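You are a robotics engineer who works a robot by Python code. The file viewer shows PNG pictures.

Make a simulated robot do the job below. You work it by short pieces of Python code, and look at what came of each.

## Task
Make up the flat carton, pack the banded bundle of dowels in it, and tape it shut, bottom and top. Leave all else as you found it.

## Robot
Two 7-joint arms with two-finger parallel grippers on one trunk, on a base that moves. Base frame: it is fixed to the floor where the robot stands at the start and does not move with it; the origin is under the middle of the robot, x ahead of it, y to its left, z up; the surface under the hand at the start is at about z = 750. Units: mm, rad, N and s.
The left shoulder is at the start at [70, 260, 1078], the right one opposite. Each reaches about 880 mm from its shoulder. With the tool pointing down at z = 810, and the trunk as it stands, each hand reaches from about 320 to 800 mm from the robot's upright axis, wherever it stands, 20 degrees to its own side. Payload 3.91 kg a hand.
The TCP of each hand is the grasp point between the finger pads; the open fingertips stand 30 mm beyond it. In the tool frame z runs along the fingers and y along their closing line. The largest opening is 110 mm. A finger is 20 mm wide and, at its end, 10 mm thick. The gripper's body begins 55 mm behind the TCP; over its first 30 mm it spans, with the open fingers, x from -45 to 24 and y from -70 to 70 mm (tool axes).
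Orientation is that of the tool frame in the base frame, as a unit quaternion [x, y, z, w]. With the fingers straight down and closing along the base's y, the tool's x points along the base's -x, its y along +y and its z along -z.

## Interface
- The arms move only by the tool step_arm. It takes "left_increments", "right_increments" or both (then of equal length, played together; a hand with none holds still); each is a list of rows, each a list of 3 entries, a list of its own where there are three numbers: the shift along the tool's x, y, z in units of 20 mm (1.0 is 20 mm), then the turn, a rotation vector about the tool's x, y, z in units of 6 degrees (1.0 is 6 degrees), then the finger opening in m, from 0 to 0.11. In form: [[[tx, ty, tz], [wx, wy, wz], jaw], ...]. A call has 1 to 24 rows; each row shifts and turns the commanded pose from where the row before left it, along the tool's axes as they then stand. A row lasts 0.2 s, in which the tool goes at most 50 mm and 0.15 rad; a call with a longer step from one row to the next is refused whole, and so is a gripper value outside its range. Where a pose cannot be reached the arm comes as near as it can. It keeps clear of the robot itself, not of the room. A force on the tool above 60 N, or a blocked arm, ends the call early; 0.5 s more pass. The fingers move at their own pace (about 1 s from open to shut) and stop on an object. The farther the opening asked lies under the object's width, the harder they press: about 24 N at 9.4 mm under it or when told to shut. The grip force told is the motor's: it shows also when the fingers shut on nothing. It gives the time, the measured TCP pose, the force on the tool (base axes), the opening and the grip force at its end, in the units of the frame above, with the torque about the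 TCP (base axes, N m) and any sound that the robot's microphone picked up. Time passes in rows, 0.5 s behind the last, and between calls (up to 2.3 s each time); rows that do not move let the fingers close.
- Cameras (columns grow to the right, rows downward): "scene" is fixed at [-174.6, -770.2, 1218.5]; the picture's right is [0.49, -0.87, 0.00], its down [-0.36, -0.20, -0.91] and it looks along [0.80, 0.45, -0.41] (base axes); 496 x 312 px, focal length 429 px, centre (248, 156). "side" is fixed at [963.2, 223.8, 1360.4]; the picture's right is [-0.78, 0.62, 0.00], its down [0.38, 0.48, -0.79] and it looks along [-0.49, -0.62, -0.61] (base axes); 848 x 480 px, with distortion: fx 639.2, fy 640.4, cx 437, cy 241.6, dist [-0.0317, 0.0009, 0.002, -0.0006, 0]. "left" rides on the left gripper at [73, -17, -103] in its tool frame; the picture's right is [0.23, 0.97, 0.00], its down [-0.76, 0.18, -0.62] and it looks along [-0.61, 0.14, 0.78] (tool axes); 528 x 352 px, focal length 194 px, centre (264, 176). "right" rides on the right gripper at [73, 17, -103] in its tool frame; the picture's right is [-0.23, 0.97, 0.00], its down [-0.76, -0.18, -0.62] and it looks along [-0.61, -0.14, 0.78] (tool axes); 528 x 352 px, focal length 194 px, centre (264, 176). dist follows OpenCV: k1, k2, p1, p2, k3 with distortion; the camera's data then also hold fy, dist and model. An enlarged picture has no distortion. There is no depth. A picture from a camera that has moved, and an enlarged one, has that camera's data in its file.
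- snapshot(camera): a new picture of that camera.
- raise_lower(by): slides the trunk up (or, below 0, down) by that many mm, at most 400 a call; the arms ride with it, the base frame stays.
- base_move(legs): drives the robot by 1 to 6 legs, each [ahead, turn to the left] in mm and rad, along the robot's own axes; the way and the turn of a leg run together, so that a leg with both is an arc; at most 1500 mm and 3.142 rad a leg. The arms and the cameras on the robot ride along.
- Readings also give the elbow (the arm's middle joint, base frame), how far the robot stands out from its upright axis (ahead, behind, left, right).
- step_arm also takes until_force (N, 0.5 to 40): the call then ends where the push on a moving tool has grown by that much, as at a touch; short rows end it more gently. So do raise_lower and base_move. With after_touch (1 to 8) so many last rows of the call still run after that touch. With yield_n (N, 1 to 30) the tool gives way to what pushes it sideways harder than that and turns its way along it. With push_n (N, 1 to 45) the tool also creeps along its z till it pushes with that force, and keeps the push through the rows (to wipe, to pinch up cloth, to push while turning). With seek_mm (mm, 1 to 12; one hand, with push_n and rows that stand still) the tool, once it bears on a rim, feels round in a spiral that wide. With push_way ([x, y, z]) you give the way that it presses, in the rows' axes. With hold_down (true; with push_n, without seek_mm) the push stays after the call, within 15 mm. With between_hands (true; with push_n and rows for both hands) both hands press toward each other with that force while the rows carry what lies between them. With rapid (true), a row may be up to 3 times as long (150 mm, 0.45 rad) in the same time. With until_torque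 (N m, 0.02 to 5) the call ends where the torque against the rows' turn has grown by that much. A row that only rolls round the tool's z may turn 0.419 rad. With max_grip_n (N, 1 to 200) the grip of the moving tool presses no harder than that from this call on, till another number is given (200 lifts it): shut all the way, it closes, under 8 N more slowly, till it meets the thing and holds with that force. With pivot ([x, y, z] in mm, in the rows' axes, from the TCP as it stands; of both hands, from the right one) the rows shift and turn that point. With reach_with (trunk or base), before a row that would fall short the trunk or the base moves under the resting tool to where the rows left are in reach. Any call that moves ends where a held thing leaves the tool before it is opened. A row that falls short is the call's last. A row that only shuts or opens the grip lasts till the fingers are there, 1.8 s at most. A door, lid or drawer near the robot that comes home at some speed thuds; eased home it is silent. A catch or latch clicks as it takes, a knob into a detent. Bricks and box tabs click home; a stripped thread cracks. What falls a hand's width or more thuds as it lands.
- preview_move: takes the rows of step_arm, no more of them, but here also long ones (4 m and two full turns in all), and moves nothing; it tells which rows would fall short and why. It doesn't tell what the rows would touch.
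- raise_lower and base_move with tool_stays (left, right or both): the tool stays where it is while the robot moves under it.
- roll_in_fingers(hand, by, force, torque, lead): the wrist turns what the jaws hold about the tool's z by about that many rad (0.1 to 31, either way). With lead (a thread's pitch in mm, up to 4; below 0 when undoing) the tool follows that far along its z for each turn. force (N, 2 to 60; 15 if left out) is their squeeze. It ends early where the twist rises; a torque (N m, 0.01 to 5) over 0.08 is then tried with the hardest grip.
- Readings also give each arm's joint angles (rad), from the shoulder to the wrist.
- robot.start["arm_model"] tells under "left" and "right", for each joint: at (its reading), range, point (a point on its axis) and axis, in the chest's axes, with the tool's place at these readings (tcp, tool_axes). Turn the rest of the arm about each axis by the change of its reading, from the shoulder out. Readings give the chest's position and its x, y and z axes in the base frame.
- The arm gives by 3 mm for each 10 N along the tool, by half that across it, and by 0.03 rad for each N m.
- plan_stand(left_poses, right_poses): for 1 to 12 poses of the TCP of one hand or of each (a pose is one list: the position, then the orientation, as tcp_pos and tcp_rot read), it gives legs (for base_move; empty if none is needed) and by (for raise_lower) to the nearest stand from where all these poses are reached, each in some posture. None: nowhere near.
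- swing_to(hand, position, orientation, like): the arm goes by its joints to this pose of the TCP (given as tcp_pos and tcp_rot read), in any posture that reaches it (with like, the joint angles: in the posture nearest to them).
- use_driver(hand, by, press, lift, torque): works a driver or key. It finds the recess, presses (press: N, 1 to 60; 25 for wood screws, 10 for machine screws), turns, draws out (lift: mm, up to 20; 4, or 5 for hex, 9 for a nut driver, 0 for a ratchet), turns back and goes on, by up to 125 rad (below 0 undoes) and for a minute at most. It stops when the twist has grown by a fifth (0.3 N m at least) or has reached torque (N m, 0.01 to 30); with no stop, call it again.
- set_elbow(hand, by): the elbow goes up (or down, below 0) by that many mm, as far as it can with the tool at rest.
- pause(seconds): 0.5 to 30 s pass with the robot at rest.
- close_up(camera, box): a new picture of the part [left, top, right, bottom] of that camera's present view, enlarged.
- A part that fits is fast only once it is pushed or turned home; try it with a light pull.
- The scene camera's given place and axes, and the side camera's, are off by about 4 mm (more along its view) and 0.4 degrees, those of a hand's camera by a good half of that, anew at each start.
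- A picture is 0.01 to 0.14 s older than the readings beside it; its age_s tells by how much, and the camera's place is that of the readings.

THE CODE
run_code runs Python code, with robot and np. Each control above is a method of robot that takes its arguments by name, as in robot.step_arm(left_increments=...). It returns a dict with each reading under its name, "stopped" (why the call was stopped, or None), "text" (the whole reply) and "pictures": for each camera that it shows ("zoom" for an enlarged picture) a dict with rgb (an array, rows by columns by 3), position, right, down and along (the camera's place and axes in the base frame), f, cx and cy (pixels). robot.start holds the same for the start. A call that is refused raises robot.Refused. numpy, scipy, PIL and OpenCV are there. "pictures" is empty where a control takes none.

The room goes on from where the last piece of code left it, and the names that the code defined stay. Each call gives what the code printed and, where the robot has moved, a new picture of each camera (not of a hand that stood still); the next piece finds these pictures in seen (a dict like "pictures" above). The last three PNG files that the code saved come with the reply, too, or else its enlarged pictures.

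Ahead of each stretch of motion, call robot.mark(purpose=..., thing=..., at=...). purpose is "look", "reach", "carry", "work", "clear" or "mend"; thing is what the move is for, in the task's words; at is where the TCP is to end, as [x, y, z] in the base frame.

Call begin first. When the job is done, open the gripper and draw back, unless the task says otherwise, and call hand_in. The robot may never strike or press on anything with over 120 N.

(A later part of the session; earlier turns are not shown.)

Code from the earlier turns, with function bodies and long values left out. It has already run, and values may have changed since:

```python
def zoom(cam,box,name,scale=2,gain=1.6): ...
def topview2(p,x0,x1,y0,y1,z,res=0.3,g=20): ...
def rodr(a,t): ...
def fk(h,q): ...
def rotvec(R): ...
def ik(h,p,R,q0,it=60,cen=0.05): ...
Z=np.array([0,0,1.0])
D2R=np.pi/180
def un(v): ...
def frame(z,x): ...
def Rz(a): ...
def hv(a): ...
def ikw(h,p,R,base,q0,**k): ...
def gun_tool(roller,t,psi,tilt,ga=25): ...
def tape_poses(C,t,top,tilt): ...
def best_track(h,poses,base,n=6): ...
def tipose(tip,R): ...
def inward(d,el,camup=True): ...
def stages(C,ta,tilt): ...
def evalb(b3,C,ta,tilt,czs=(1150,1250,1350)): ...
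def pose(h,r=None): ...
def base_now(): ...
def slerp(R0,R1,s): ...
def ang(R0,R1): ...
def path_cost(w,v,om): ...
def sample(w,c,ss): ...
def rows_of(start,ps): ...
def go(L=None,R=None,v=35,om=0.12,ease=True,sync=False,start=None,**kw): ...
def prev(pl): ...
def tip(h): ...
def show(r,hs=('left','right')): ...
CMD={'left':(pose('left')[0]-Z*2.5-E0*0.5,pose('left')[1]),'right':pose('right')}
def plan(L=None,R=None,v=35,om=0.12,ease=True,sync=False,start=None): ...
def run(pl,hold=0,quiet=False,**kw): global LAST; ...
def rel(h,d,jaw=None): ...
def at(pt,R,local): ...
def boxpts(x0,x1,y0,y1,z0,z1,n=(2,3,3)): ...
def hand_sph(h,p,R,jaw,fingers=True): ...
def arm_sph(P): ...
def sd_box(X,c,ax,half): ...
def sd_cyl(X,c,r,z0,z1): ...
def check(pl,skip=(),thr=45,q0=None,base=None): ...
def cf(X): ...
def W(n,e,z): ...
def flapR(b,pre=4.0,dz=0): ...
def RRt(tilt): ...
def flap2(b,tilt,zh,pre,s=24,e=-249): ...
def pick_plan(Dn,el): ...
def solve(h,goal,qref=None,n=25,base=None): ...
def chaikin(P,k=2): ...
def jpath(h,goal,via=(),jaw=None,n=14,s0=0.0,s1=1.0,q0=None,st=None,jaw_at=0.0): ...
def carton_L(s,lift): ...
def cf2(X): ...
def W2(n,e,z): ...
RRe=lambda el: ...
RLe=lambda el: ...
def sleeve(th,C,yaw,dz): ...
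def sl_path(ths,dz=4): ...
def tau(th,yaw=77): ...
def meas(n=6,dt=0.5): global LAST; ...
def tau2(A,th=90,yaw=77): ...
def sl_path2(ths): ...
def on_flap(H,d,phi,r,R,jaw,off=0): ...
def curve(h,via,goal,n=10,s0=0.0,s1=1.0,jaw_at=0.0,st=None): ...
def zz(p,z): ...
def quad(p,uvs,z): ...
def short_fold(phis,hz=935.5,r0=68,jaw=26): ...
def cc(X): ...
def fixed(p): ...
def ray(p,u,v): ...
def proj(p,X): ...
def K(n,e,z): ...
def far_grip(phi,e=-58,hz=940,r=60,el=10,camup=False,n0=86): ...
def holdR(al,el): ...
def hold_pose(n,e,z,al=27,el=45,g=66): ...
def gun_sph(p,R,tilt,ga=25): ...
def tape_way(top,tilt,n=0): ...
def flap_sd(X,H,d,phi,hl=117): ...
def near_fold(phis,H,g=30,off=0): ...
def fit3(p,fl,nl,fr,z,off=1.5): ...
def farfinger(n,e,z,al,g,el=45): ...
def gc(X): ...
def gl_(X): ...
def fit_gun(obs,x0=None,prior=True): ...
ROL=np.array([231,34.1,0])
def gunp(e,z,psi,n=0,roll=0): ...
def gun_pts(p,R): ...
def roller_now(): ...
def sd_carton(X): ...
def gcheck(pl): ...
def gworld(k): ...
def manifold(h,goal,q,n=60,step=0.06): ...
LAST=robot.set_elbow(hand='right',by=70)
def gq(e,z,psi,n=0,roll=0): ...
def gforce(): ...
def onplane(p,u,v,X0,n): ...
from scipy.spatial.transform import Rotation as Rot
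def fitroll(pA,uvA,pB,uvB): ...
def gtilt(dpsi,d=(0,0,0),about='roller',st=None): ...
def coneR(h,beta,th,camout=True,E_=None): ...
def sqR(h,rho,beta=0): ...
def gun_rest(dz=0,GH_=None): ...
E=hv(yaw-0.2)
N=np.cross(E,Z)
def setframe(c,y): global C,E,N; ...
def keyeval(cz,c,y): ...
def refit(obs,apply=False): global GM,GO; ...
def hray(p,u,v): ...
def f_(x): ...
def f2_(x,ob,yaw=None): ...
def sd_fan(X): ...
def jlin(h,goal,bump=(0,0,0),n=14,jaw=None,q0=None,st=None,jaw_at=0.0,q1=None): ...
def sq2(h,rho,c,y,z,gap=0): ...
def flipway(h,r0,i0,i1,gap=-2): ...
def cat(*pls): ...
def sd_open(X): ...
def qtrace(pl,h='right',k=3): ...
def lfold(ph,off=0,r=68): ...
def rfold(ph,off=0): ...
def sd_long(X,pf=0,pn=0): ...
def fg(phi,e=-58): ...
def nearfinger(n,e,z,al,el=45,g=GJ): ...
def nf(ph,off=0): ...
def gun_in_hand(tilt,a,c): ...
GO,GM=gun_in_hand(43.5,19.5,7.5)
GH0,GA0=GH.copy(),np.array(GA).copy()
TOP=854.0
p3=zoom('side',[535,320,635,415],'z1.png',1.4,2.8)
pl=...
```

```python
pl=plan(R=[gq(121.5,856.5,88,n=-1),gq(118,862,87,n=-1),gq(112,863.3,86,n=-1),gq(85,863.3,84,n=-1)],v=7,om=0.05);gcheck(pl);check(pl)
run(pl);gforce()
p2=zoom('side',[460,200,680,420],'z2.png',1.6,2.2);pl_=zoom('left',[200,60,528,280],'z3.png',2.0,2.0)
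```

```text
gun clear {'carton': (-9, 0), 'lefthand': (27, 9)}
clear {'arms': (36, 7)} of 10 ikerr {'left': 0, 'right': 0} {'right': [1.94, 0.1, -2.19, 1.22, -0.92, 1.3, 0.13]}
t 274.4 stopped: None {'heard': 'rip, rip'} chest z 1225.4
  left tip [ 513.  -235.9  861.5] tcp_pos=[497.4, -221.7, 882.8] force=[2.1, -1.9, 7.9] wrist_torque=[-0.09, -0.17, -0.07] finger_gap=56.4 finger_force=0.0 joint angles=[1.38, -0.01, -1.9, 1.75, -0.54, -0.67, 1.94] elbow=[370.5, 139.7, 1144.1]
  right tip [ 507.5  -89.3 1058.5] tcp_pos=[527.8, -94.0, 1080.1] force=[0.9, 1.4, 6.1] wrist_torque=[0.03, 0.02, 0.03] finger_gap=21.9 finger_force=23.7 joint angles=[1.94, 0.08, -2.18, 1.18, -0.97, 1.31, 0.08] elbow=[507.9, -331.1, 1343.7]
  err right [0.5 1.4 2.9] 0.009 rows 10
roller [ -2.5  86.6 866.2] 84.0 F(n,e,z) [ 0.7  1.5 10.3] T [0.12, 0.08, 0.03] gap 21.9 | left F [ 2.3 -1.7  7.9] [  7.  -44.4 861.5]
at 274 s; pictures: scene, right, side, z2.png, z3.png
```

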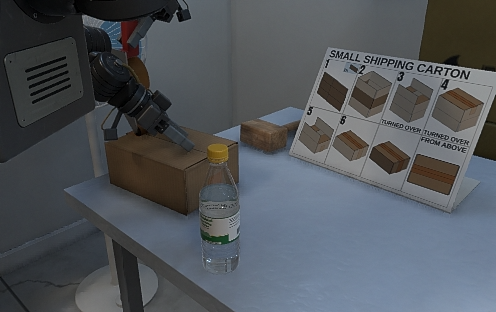

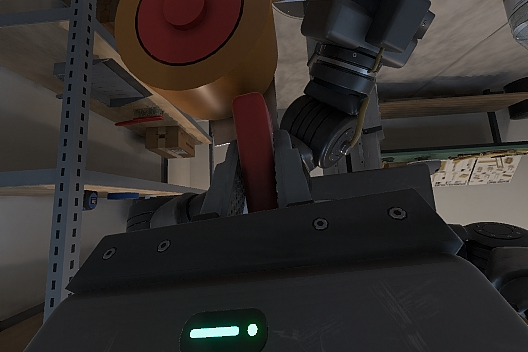

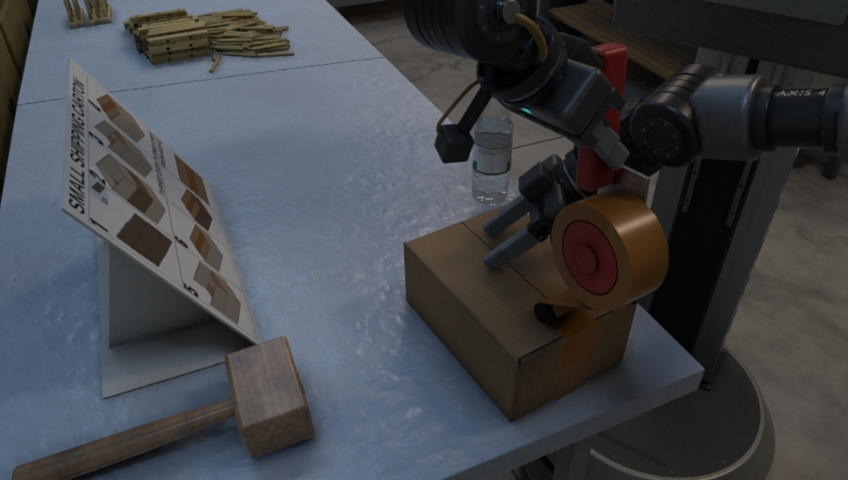

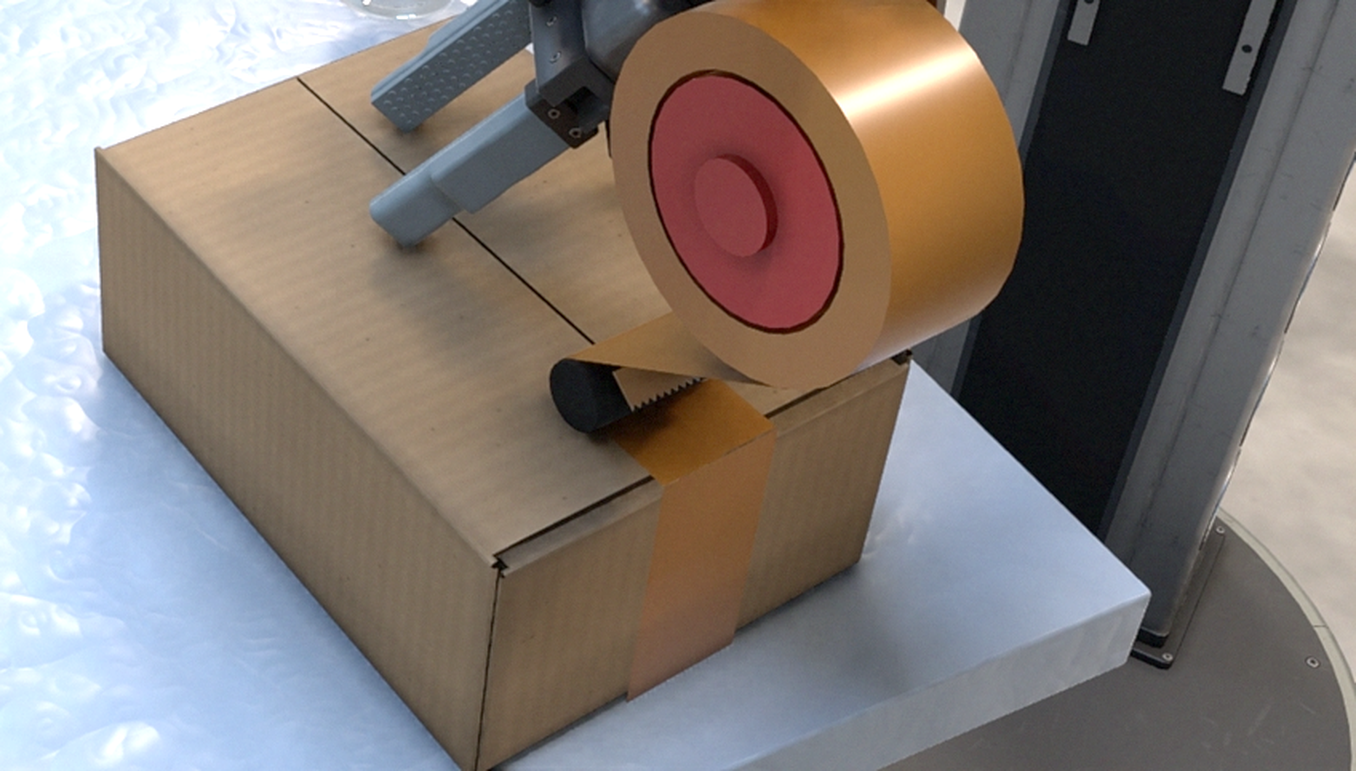

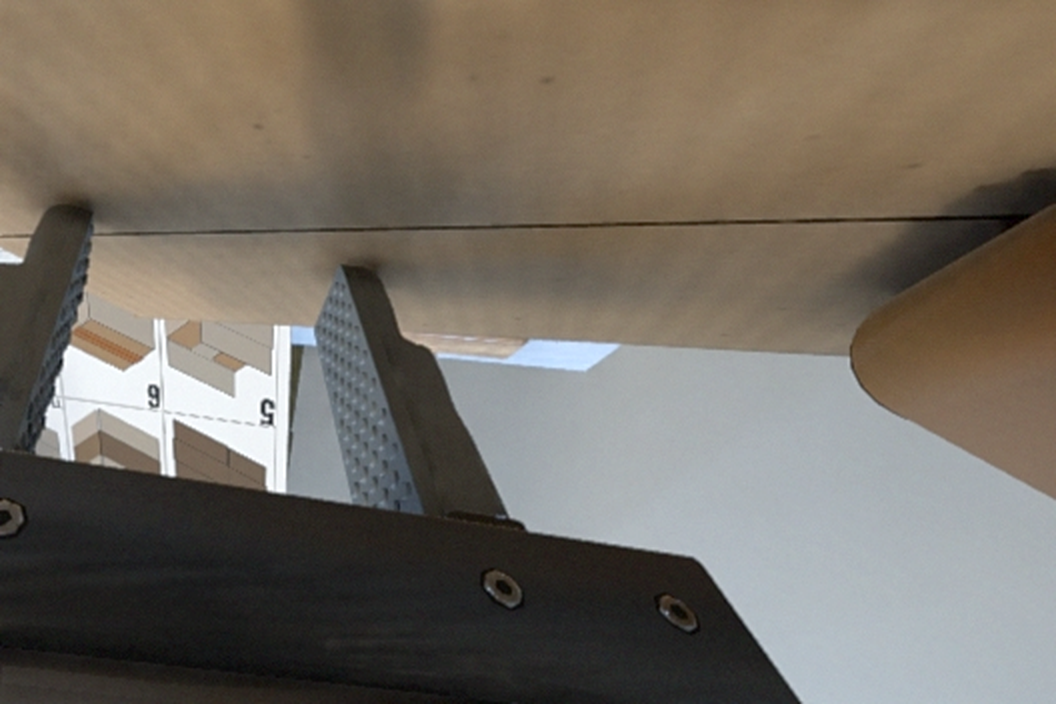

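```python
wL=[rel('left',Z*12),hold_pose(-45,-30,868,34,45,26),hold_pose(-66,-22,862,32,45,26),hold_pose(-66,-22,850.5,32,45,26)]
pl=plan(L=wL,R=[CMD['right']],v=14,om=0.08);gcheck(pl);check(pl)
run({'left':pl['left']},quiet=True);gforce()
pl=plan(R=[gq(70,863.8,84,n=-1),gq(-20,863.6,78,n=-1),gq(-60,863,70,n=-1),gq(-102,862,58,n=-1)],v=14,om=0.06);gcheck(pl);check(pl);print(prev(pl))
```

```text
gun clear {'carton': (-3, 7), 'lefthand': (26, 0)}
clear {'arms': (39, 0)} of 8 ikerr {'left': 0, 'right': 0} {'left': [1.18, 0.1, -1.72, 1.99, -0.77, -0.96, 1.97], 'right': [1.93, 0.09, -2.18, 1.19, -0.97, 1.3, 0.08]}
  err left [-2.4 -0.3  4. ] 0.015 rows 8
roller [ -1.2  87.4 867.7] 84.1 F(n,e,z) [-0.2  0.9 11.2] T [0.06, 0.03, -0.01] gap 21.9 | left F [-0.2  0.6 13.7] [-62.1 -26.4 861.9]
gun clear {'carton': (-5, 18), 'lefthand': (12, 9)}
clear {'arms': (96, 0)} of 22 ikerr {'left': 0, 'right': 0} {'right': [1.93, 1.0, -2.03, 1.81, -1.16, 1.04, -0.47]}
every row is in reach
at 276 s; pictures: scene, left, side
```

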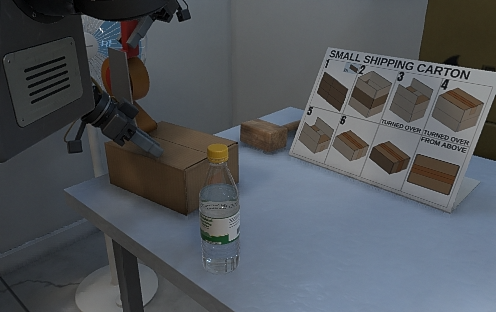

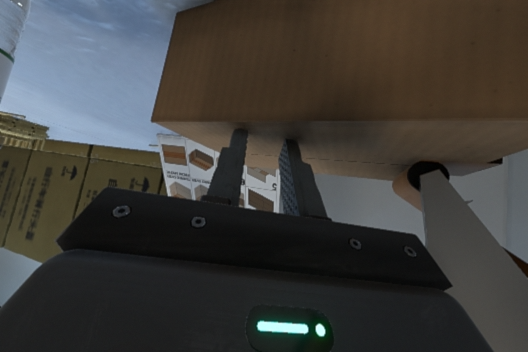

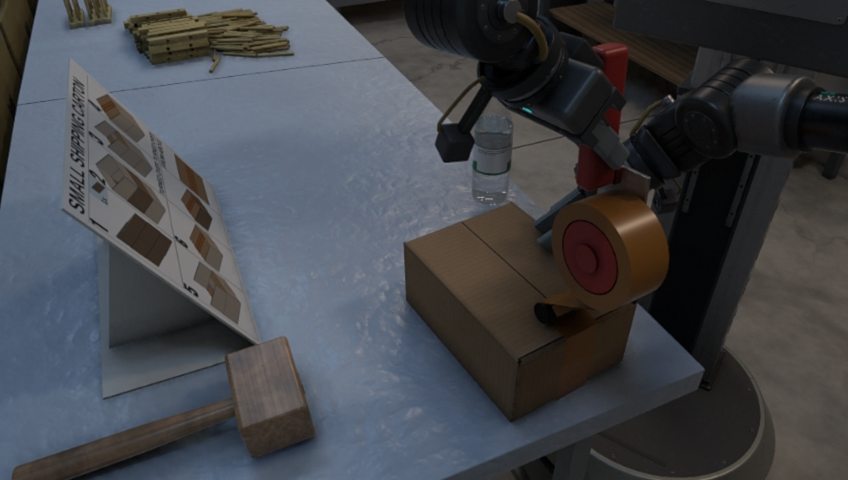

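```python
robot.mark(purpose='work',thing='tape along the top seam',at=gq(-104,862.3,56)[0].tolist())
pl=plan(R=[gq(70,864.2,84),gq(-20,864,78),gq(-60,863.3,70),gq(-104,862.3,56)],v=14,om=0.06)
run(pl);gforce()
p1=zoom('scene',[170,115,260,180],'z1.png',2.2,2.0)
p2=zoom('side',[395,185,535,265],'z2.png',1.3,2.0)
for k in ('roller','roller0'):print(k,cc(gworld(k)),proj(p1,gworld(k)),proj(p2,gworld(k)))
for X in [K(-87.5,-122.5,852),K(87.5,-122.5,852),K(0,-116,854)]:print(proj(p1,X),proj(p2,X))
```

```text
t 281.3 stopped: None {'heard': 'rip, rip, rip, rip'} chest z 1226.0
  left tip [ 447.9 -209.8  860.7] tcp_pos=[431.0, -196.5, 881.6] force=[0.6, 0.0, 13.8] wrist_torque=[-0.15, -0.18, 0.0] finger_gap=26.3 finger_force=0.1 joint angles=[1.34, 0.05, -1.93, 2.02, -0.61, -0.94, 2.09] elbow=[359.3, 164.2, 1128.3]
  right tip [ 475.6 -367.7 1042.5] tcp_pos=[494.6, -382.4, 1060.5] force=[-0.6, -0.9, 3.3] wrist_torque=[0.41, 0.12, 0.03] finger_gap=21.9 finger_force=23.9 joint angles=[1.99, 1.03, -2.14, 1.84, -1.05, 1.06, -0.46] elbow=[452.9, -667.6, 1298.6]
  err right [-1.2  2.1  3.8] 0.012 rows 23
roller [  -1.6 -100.   867. ] 55.4 F(n,e,z) [-0.5 -1.   7.5] T [0.67, 0.22, 0.03] gap 21.9 | left F [ 0.6  0.1 13.8] [-60.6 -25.7 860.7]
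roller [  25.3 -100.1  867.1] [526.2 294.6] [454.7 319.8]
roller0 [-27.1 -99.9 867. ] [351.5 378.7] [712.1 224.8]
[226.2 589.7] [907.9 129.3]
[799.1 292.7] [ 66.3 442.9]
[507.8 413.3] [526.1 288.7]
at 281 s; pictures: scene, right, side, z1.png, z2.png
```

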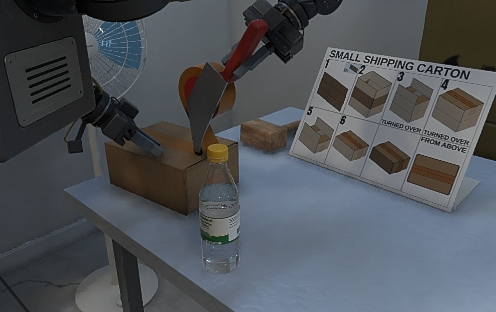

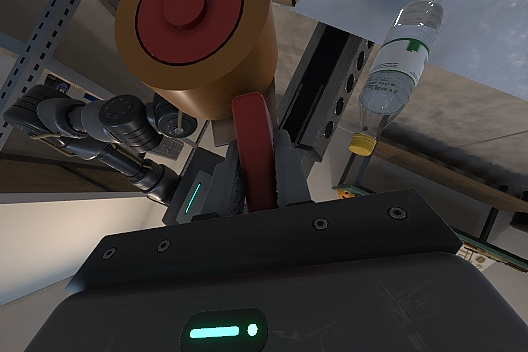

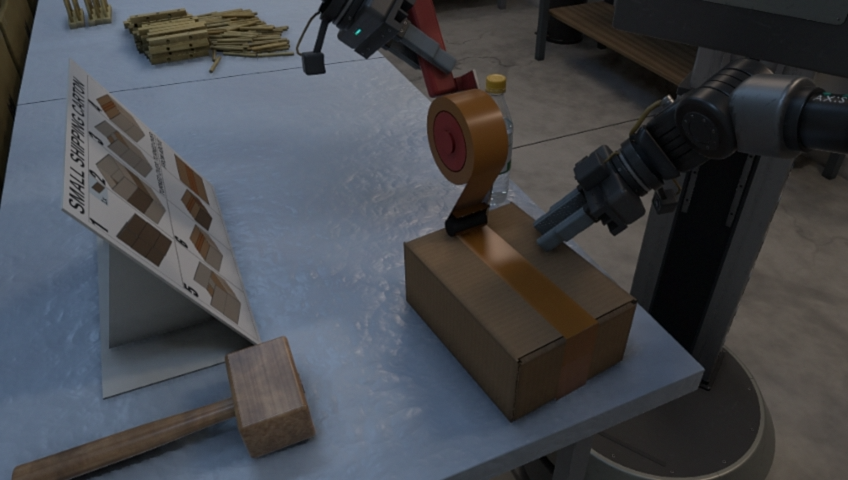

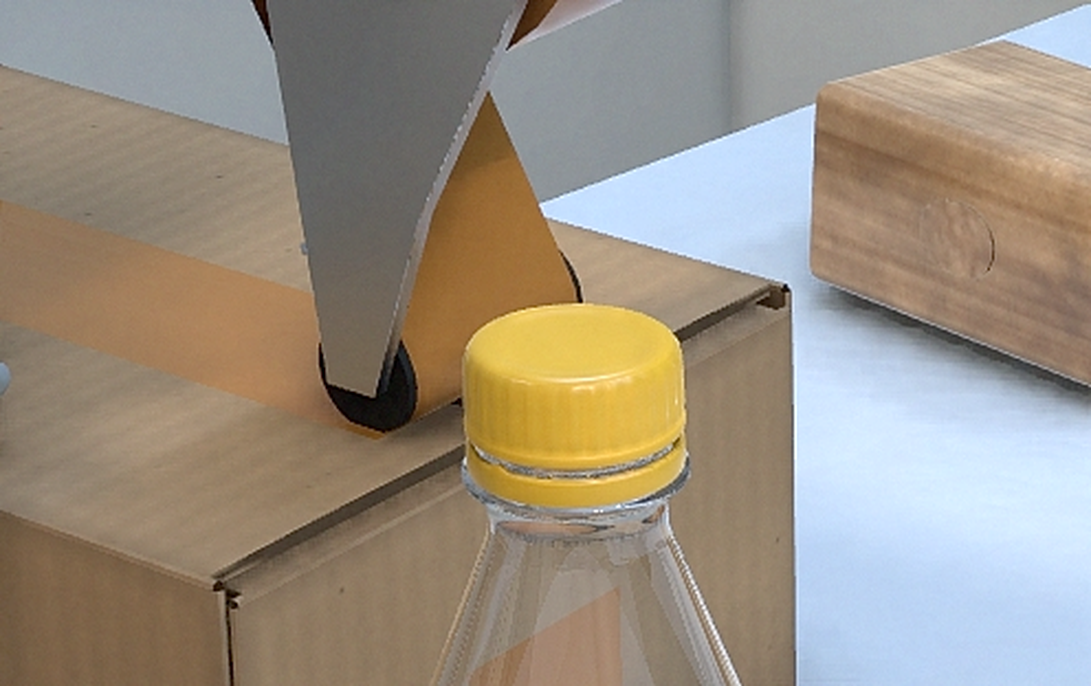

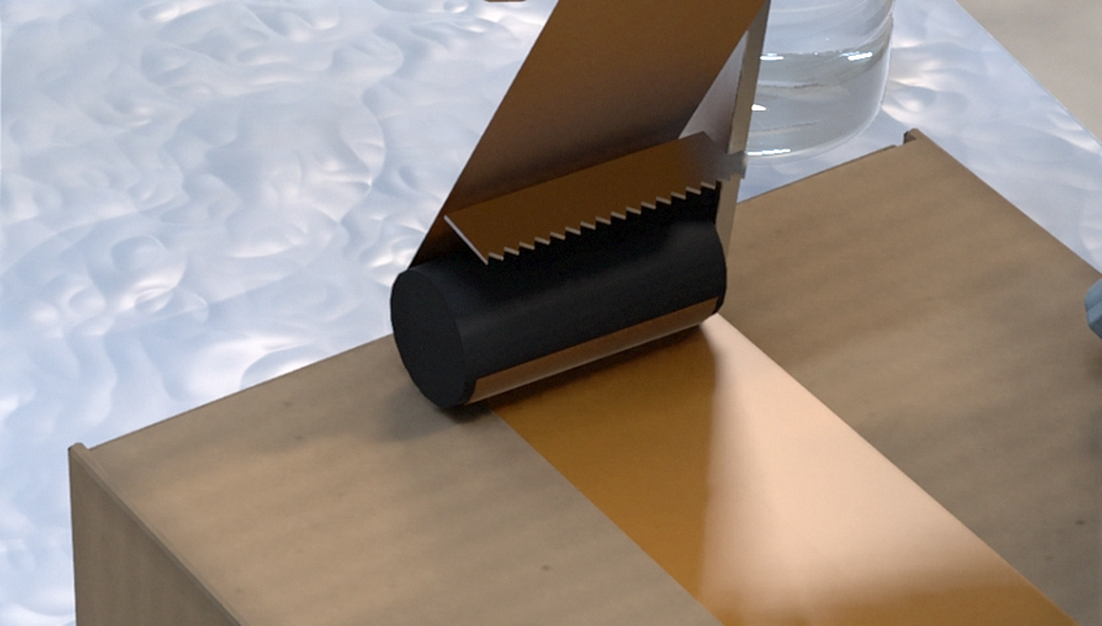

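```python
x=fitroll(p2,[428+4,337-13],p1,[367,376-4])
dR=Rot.from_rotvec(x[:3]).as_matrix();p,R=pose('right');dd=cc(p+R@(dR@(GO+GM@ROL)+x[3:]))-roller_now()[0];print(dd)
OFF=[-2.5,-1.7-dd[1],-2.2-dd[2]]
robot.mark(purpose='work',thing='tape over the edge and down the second end wall',at=gq(-129.5,800,33)[0].tolist())
pl=plan(R=[gq(-117,862.3,50),gq(-124,864.5,46),gq(-131,861,42),gq(-137,854.5,38),gq(-138,848,35),gq(-129.5,845,33)],v=7,om=0.05)
full=plan(R=[gq(-129.5,845,33),gq(-129.5,800,33),gq(-129.5,800,52)],v=10);check(full,thr=80);gcheck(full);t=prev(full);print(t)
if t.startswith('every'):
    run(pl);gforce()
    p1=zoom('scene',[170,115,260,190],'z1.png',2.2,2.0)
    p2=zoom('side',[395,185,535,265],'z2.png',1.3,2.0)
```

```text
rot(a,b,c) [-0.33, 1.16, 0.04] [-0.1 -0.  -0.2] [-0.   0.1 -0.1  0.1] roller [  3.  -99.9 867.2]
[4.5 0.1 0.1]
clear {'arms': (192, 0)} of 25 ikerr {'left': 0, 'right': 0} {'right': [1.67, 1.1, -1.94, 1.72, -1.24, 0.97, -0.79]}
gun clear {'carton': (-14, 6), 'lefthand': (57, 0), 'table': (33, 21)}
every row is in reach
t 285.7 stopped: None {'heard': 'rip, rip'} chest z 1225.7
  left tip [ 448.2 -210.3  860.7] tcp_pos=[431.3, -197.0, 881.6] force=[0.1, -0.2, 14.0] wrist_torque=[-0.07, -0.19, -0.03] finger_gap=26.3 finger_force=0.0 joint angles=[1.35, 0.05, -1.92, 2.02, -0.61, -0.94, 2.09] elbow=[359.3, 164.2, 1128.3]
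  right tip [ 463.5 -459.5  975.3] tcp_pos=[481.9, -479.7, 987.7] force=[0.3, -5.6, -4.0] wrist_torque=[-0.98, 0.15, 0.08] finger_gap=21.9 finger_force=23.9 joint angles=[1.77, 1.21, -2.18, 1.63, -1.19, 1.19, -1.19] elbow=[420.2, -716.2, 1239.2]
  err right [-1.7  0.1  1.2] 0.028 rows 20
roller [  -3.3 -135.4  839.5] 34.6 F(n,e,z) [ 0.9 -5.5  0.2] T [-0.62, 0.09, 0.08] gap 21.9 | left F [ 0.1 -0.2 14. ] [-60.3 -26.2 860.7]
at 286 s; pictures: scene, right, side, z1.png, z2.png
```

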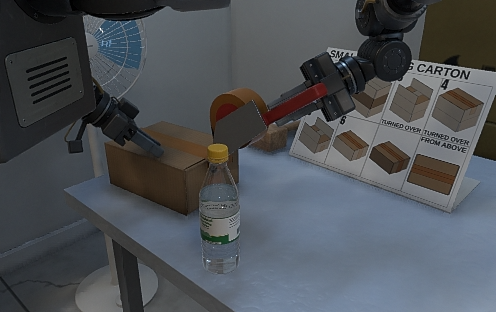

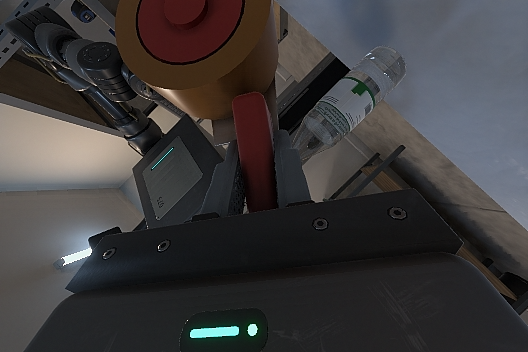

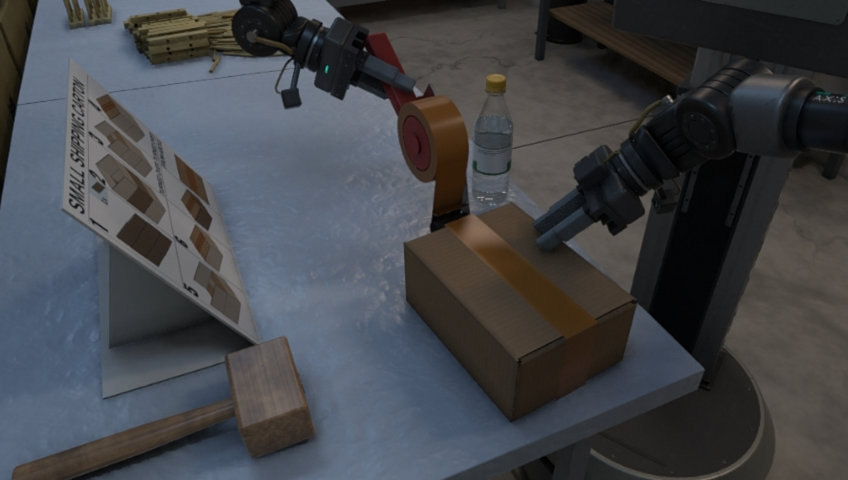

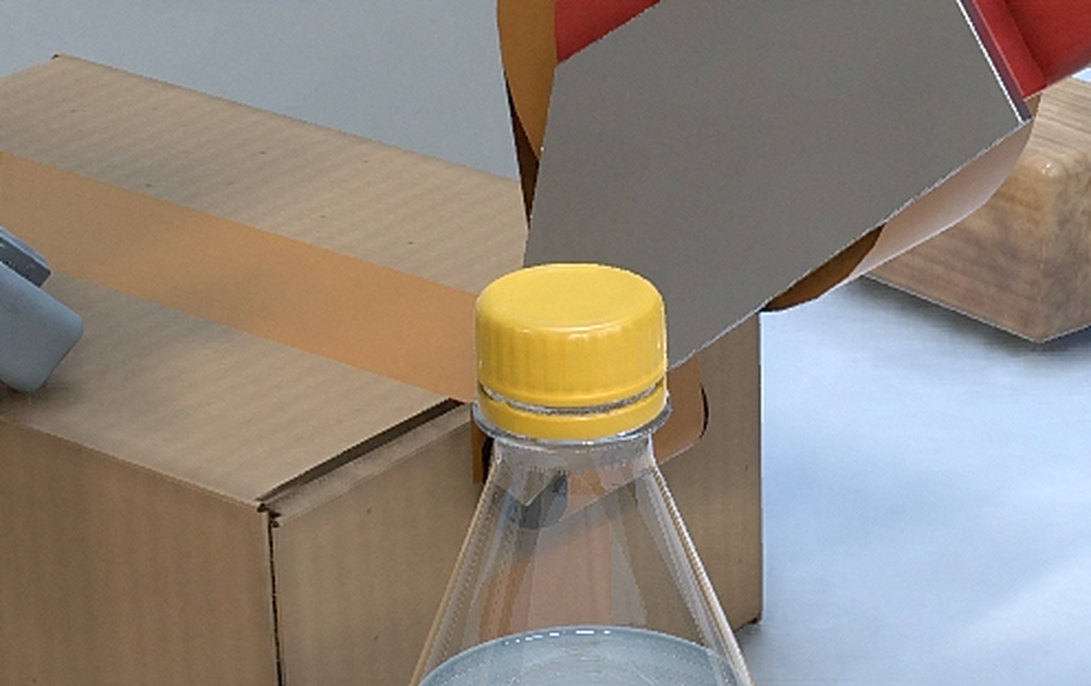

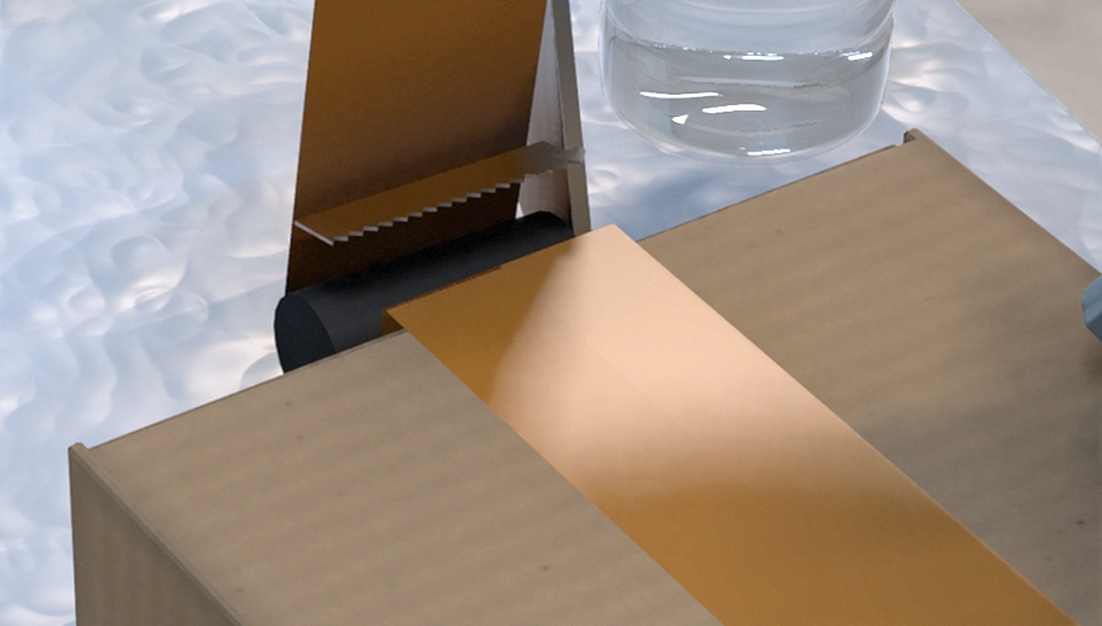

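```python
go(R=[rel('right',-Z*47)],v=9);gforce()
if not LAST['stopped']:
    robot.mark(purpose='work',thing='cut the tape with the blade of the gun',at=gtilt(19)[0].tolist())
    go(R=[gtilt(k) for k in (5,10,15,19)],v=15,om=0.06);gforce()
p1=zoom('scene',[150,85,280,215],'z1.png',2.2,2.0)
```

```text
t 287.4 stopped: None {'heard': 'rip, snap, rip'} chest z 1225.7
  left tip [ 448.2 -210.2  860.7] tcp_pos=[431.3, -196.9, 881.6] force=[0.1, -0.2, 14.8] wrist_torque=[-0.12, -0.16, -0.01] finger_gap=26.3 finger_force=0.0 joint angles=[1.35, 0.05, -1.92, 2.02, -0.61, -0.94, 2.09] elbow=[359.3, 164.2, 1128.3]
  right tip [ 465.  -460.   928.6] tcp_pos=[483.4, -480.2, 941.0] force=[-0.2, -4.5, -3.7] wrist_torque=[-0.97, 0.08, 0.07] finger_gap=21.9 finger_force=24.3 joint angles=[1.63, 1.17, -2.19, 1.56, -1.09, 1.17, -1.22] elbow=[429.6, -703.4, 1219.5]
  err right [-0.2 -0.4  1.5] 0.028 rows 7
roller [  -1.8 -135.7  792.8] 34.6 F(n,e,z) [ 0.3 -4.5  0.5] T [-0.6, 0.02, 0.07] gap 21.9 | left F [ 0.1 -0.2 14.8] [-60.3 -26.1 860.7]
t 289.2 stopped: None {'heard': 'snap'} chest z 1225.7
  left tip [ 447.6 -211.1  861.7] tcp_pos=[430.7, -197.8, 882.6] force=[-0.3, 1.5, 15.3] wrist_torque=[-0.14, -0.19, -0.03] finger_gap=26.3 finger_force=0.2 joint angles=[1.35, 0.05, -1.92, 2.02, -0.61, -0.94, 2.09] elbow=[359.3, 164.2, 1128.3]
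  right tip [ 467.8 -411.1  966. ] tcp_pos=[486.7, -426.3, 983.6] force=[-0.8, -6.7, -3.6] wrist_torque=[-1.01, 0.02, 0.06] finger_gap=21.6 finger_force=23.9 joint angles=[1.74, 1.1, -2.02, 1.75, -1.19, 0.96, -0.74] elbow=[447.1, -683.2, 1246.4]
  err right [-3.1 -1.6  0.3] 0.025 rows 7
roller [  -3.7 -137.6  793.5] 53.3 F(n,e,z) [-0.  -6.7  0.6] T [-0.71, -0.04, 0.06] gap 21.6 | left F [-0.5  1.5 15.3] [-60.8 -27.1 861.7]
at 289 s; pictures: scene, right, side, z1.png
```

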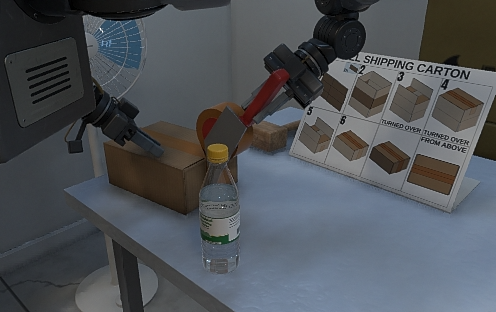

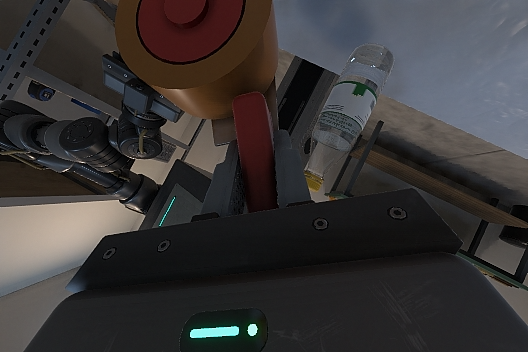

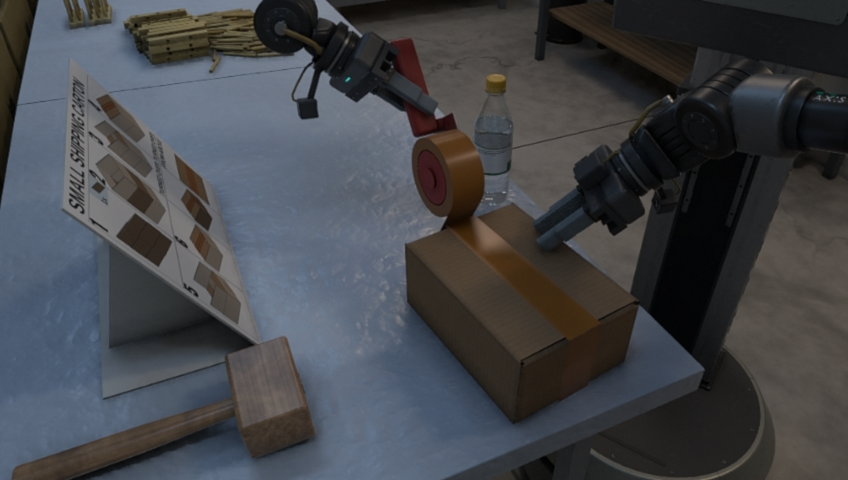

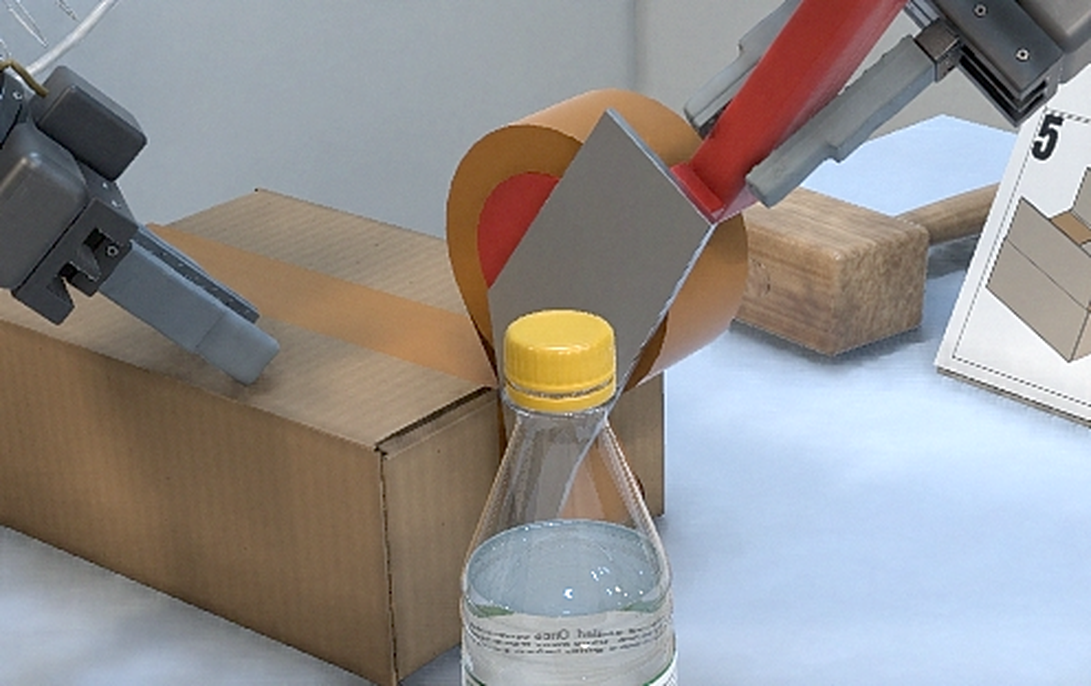

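```python
GH,GA=GH0.copy(),np.array([GA0[0],GA0[1],0.])
robot.mark(purpose='carry',thing='tape gun back to its place',at=gun_rest()[0].tolist())
go(R=[rel('right',-E*22),gtilt(-5,-E*70+Z*30+N*25)],v=25);gforce()
p1=zoom('scene',[150,70,330,225],'z1.png',2.4)
p2=zoom('side',[300,10,560,270],'z2.png',1.5)
for k in ('hub','roller','roller0','plate','btip'):print(k,proj(p1,gworld(k)),proj(p2,gworld(k)))
```

```text
t 290.7 stopped: None  chest z 1224.8
  left tip [ 447.9 -210.6  861.7] tcp_pos=[431.0, -197.3, 882.6] force=[-0.2, 0.3, 14.4] wrist_torque=[-0.1, -0.16, 0.0] finger_gap=26.3 finger_force=0.1 joint angles=[1.35, 0.05, -1.92, 2.02, -0.61, -0.94, 2.09] elbow=[359.3, 164.2, 1128.3]
  right tip [ 485.1 -492.4  988.7] tcp_pos=[503.8, -509.5, 1004.8] force=[0.0, 0.1, -3.4] wrist_torque=[-0.31, 0.0, 0.01] finger_gap=21.8 finger_force=23.6 joint angles=[1.96, 1.1, -2.4, 1.53, -1.38, 1.18, -1.25] elbow=[435.7, -691.1, 1277.1]
  err right [-1.3  3.4  1.2] 0.011 rows 5
roller [  22.8 -198.8  826.3] 47.3 F(n,e,z) [-0.   0.1  0.9] T [0.01, 0.01, 0.01] gap 21.8 | left F [-0.2  0.3 14.4] [-60.6 -26.5 861.7]
hub [738.2 226.3] [517.4 359.4]
roller [680.4 472.6] [553.7 583.3]
roller0 [608.1 517.4] [640.3 553.5]
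plate [752.7 114.9] [569.4 179.1]
btip [657.4 412.9] [565.  552.7]
at 291 s; pictures: scene, right, side, z1.png, z2.png
```

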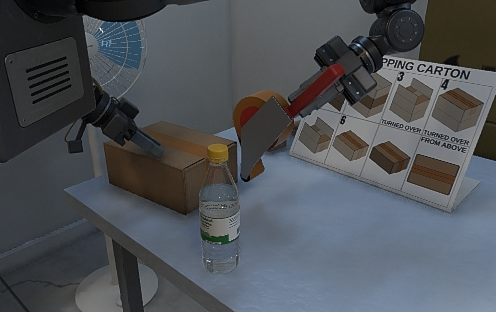

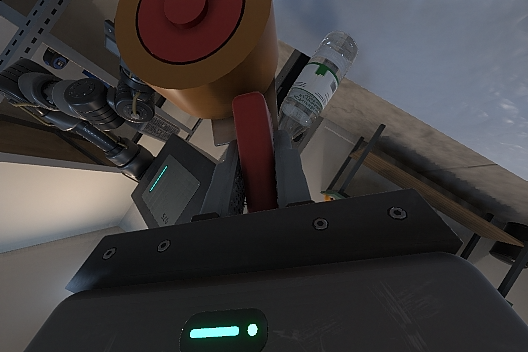

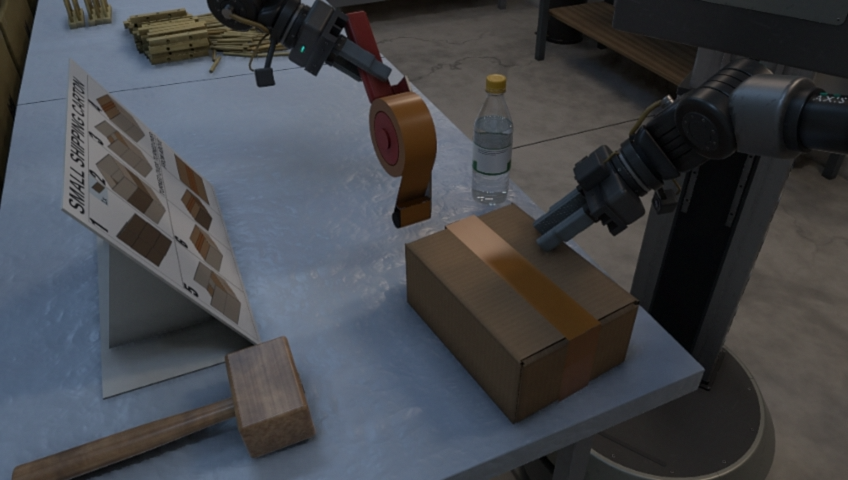

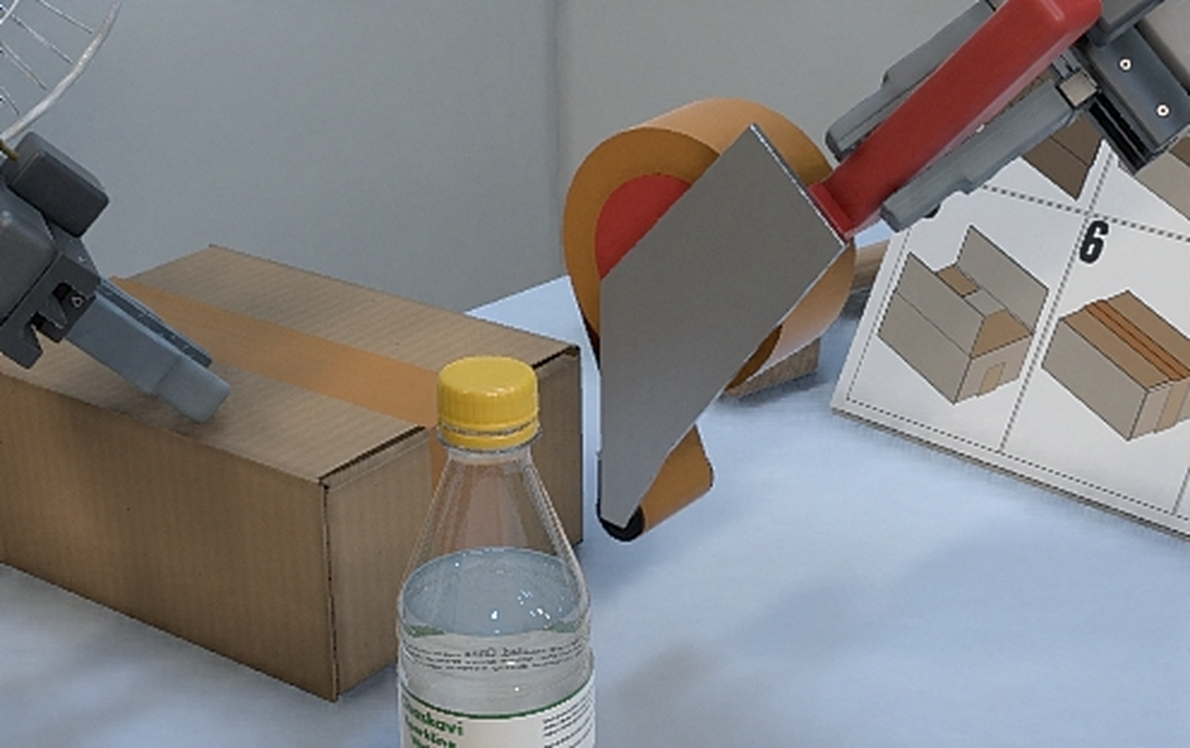

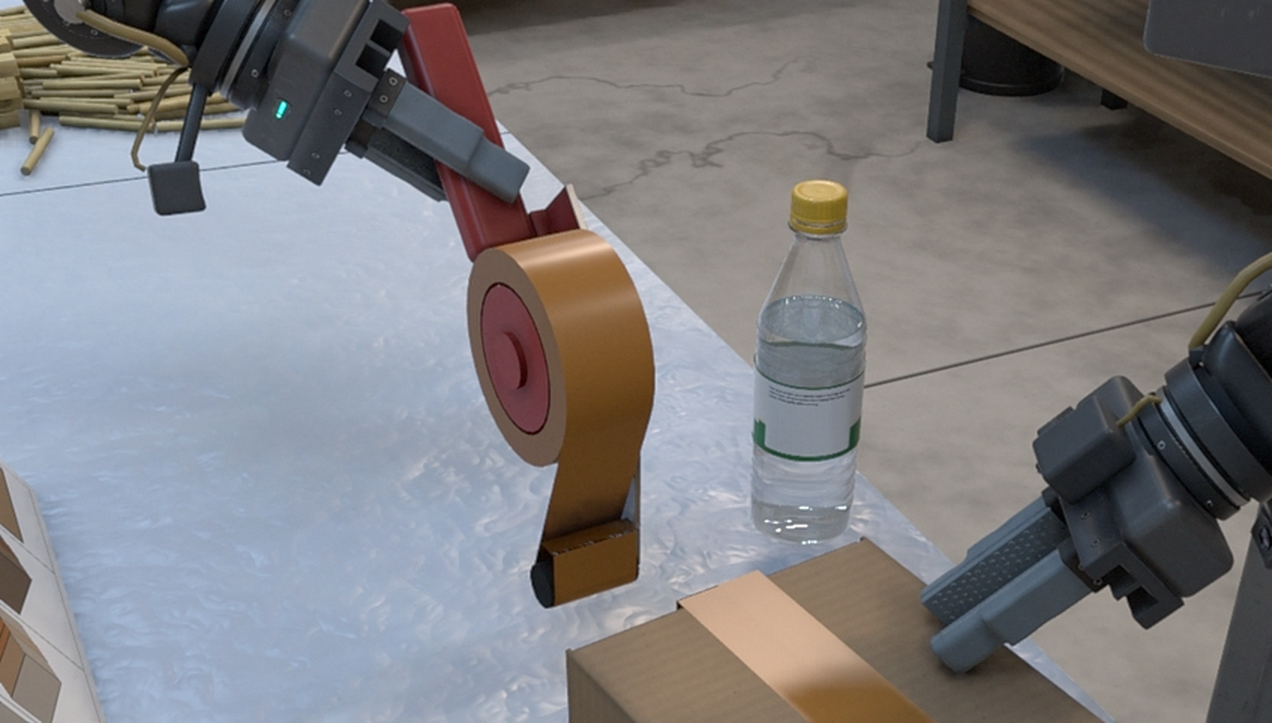

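```python
refit([('hub',p2,510,362),('plate',p1,753,125),('roller0',p1,620,520),('roller',p2,543,586),('btip',p2,553,552)],True)
print('tilt',np.arctan2(GM[0,0],GM[2,0])/D2R,GM.T@-GO)
p1=zoom('scene',[190,150,245,205],'z1.png',2.4,2.0);print([proj(p1,K(0,-123.5,z)) for z in (852,833,814,807,794)])
CMD['right']=pose('right')
wR=jlin('right',gun_rest(40),bump=(5,-40,5))+[gun_rest(12)]
wL=[rel('left',Z*25),rel('left',Z*130+E*110-N*10)]
pl=plan(L=wL,R=wR,v=32,om=0.14);check(pl,thr=80);gcheck(pl);print(prev(pl))
```

```text
rot(a,b,c) [-0.24, 1.57, -0.55] [-0.6  1.5  0.3] res 1.4
tilt 45.06986218022812 [19.7 -1.5  8.2]
[array([550.4,  79.8]), array([554.4, 192.2]), array([558.3, 302.6]), array([559.7, 342.8]), array([562.4, 416.8])]
clear {'arms': (286, 0), 'r.hand-table': (57, 14)} of 15 ikerr {'left': 0, 'right': 0} {'left': [1.57, 0.35, -1.64, 2.31, -1.0, -0.67, 2.36], 'right': [1.08, 1.35, -2.03, 1.01, -0.25, 1.07, -2.56]}
gun clear {'table': (12, 14)}
every row is in reach
at 291 s; pictures: scene, side, z1.png
```

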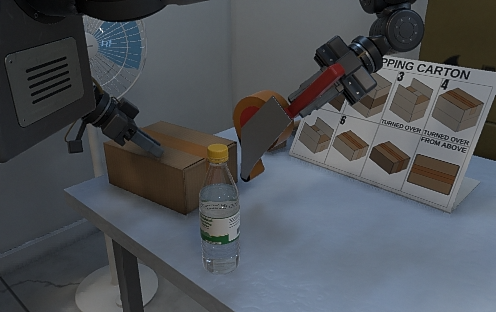

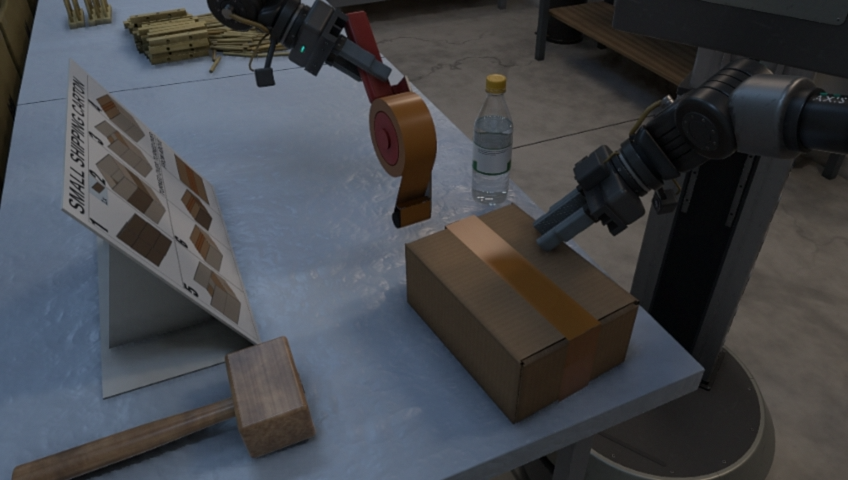

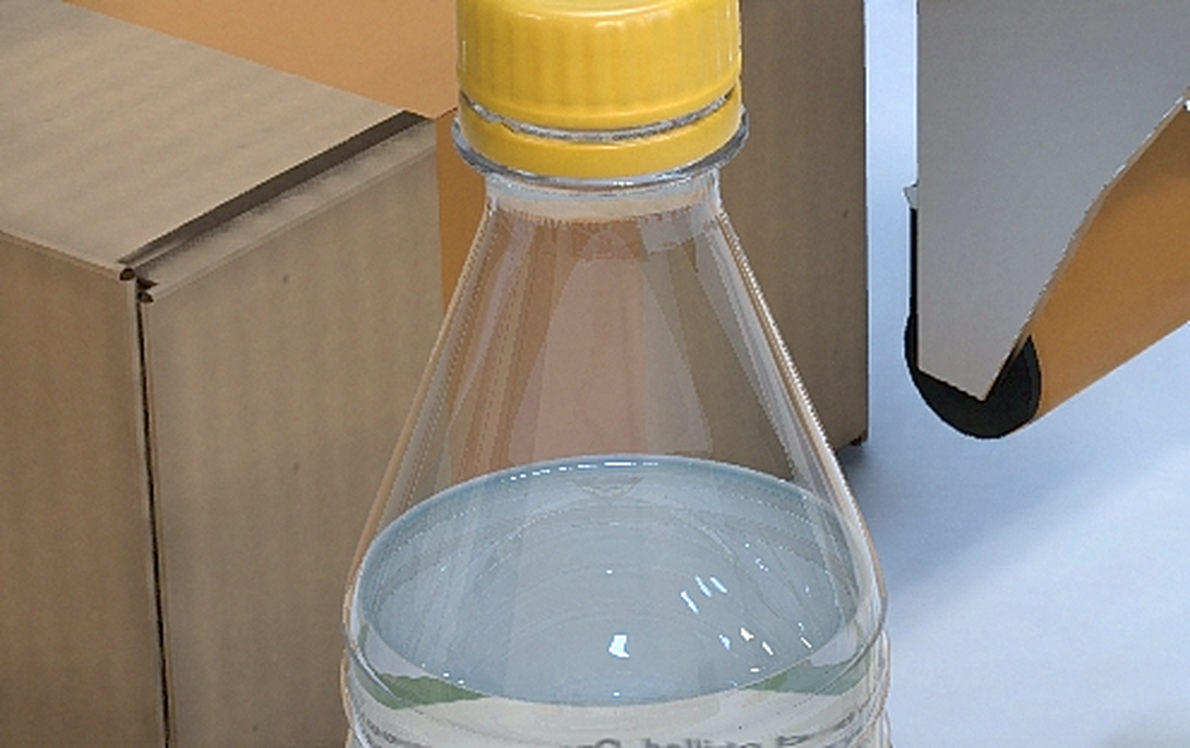

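```python
wL=[rel('left',Z*25),rel('left',Z*130+E*110-N*10,70)]
pl=plan(L=wL,R=wR,v=32,om=0.14);run(pl)
p1=zoom('scene',[280,120,496,300],'z1.png',2.4)
p2=zoom('side',[200,40,440,240],'z2.png',1.5)
ps=zoom('side',[370,150,700,440],'z3.png',1.6,2.0)
for k in ('hub','roller','btip','plate'):print(k,gworld(k),proj(p1,gworld(k)),proj(p2,gworld(k)))
```

```text
t 294.1 stopped: None  chest z 1225.5
  left tip [451.7 -99.4 984.8] tcp_pos=[435.0, -86.2, 1006.0] force=[-0.7, 0.0, -0.4] wrist_torque=[-0.03, -0.05, 0.03] finger_gap=70.1 finger_force=0.1 joint angles=[1.66, 0.35, -1.78, 2.31, -0.85, -0.67, 2.35] elbow=[322.7, 267.5, 1254.2]
  right tip [ 570.7 -680.6  773.7] tcp_pos=[568.5, -701.7, 795.0] force=[-0.1, 0.2, -4.4] wrist_torque=[-0.42, -0.06, -0.02] finger_gap=21.8 finger_force=24.3 joint angles=[1.08, 1.34, -2.05, 1.0, -0.22, 1.08, -2.55] elbow=[360.3, -749.9, 1159.2]
  err left [ 0.8  0.1 -2.8] 0.004 rows 15
  err right [ 1.1 -1.4 -3.2] 0.006 rows 15
hub [ 556.6 -593.   814.9] [593.5 297. ] [637.1 484. ]
roller [ 629.  -496.   813.4] [452.2 196.9] [603.6 642.1]
btip [ 601.8 -503.9  812.5] [447.5 221.9] [651.5 611.8]
plate [ 532.6 -666.6  761.4] [726.7 463.4] [615.9 499.7]
at 294 s; pictures: scene, right, left, side, z1.png, z2.png, z3.png
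```

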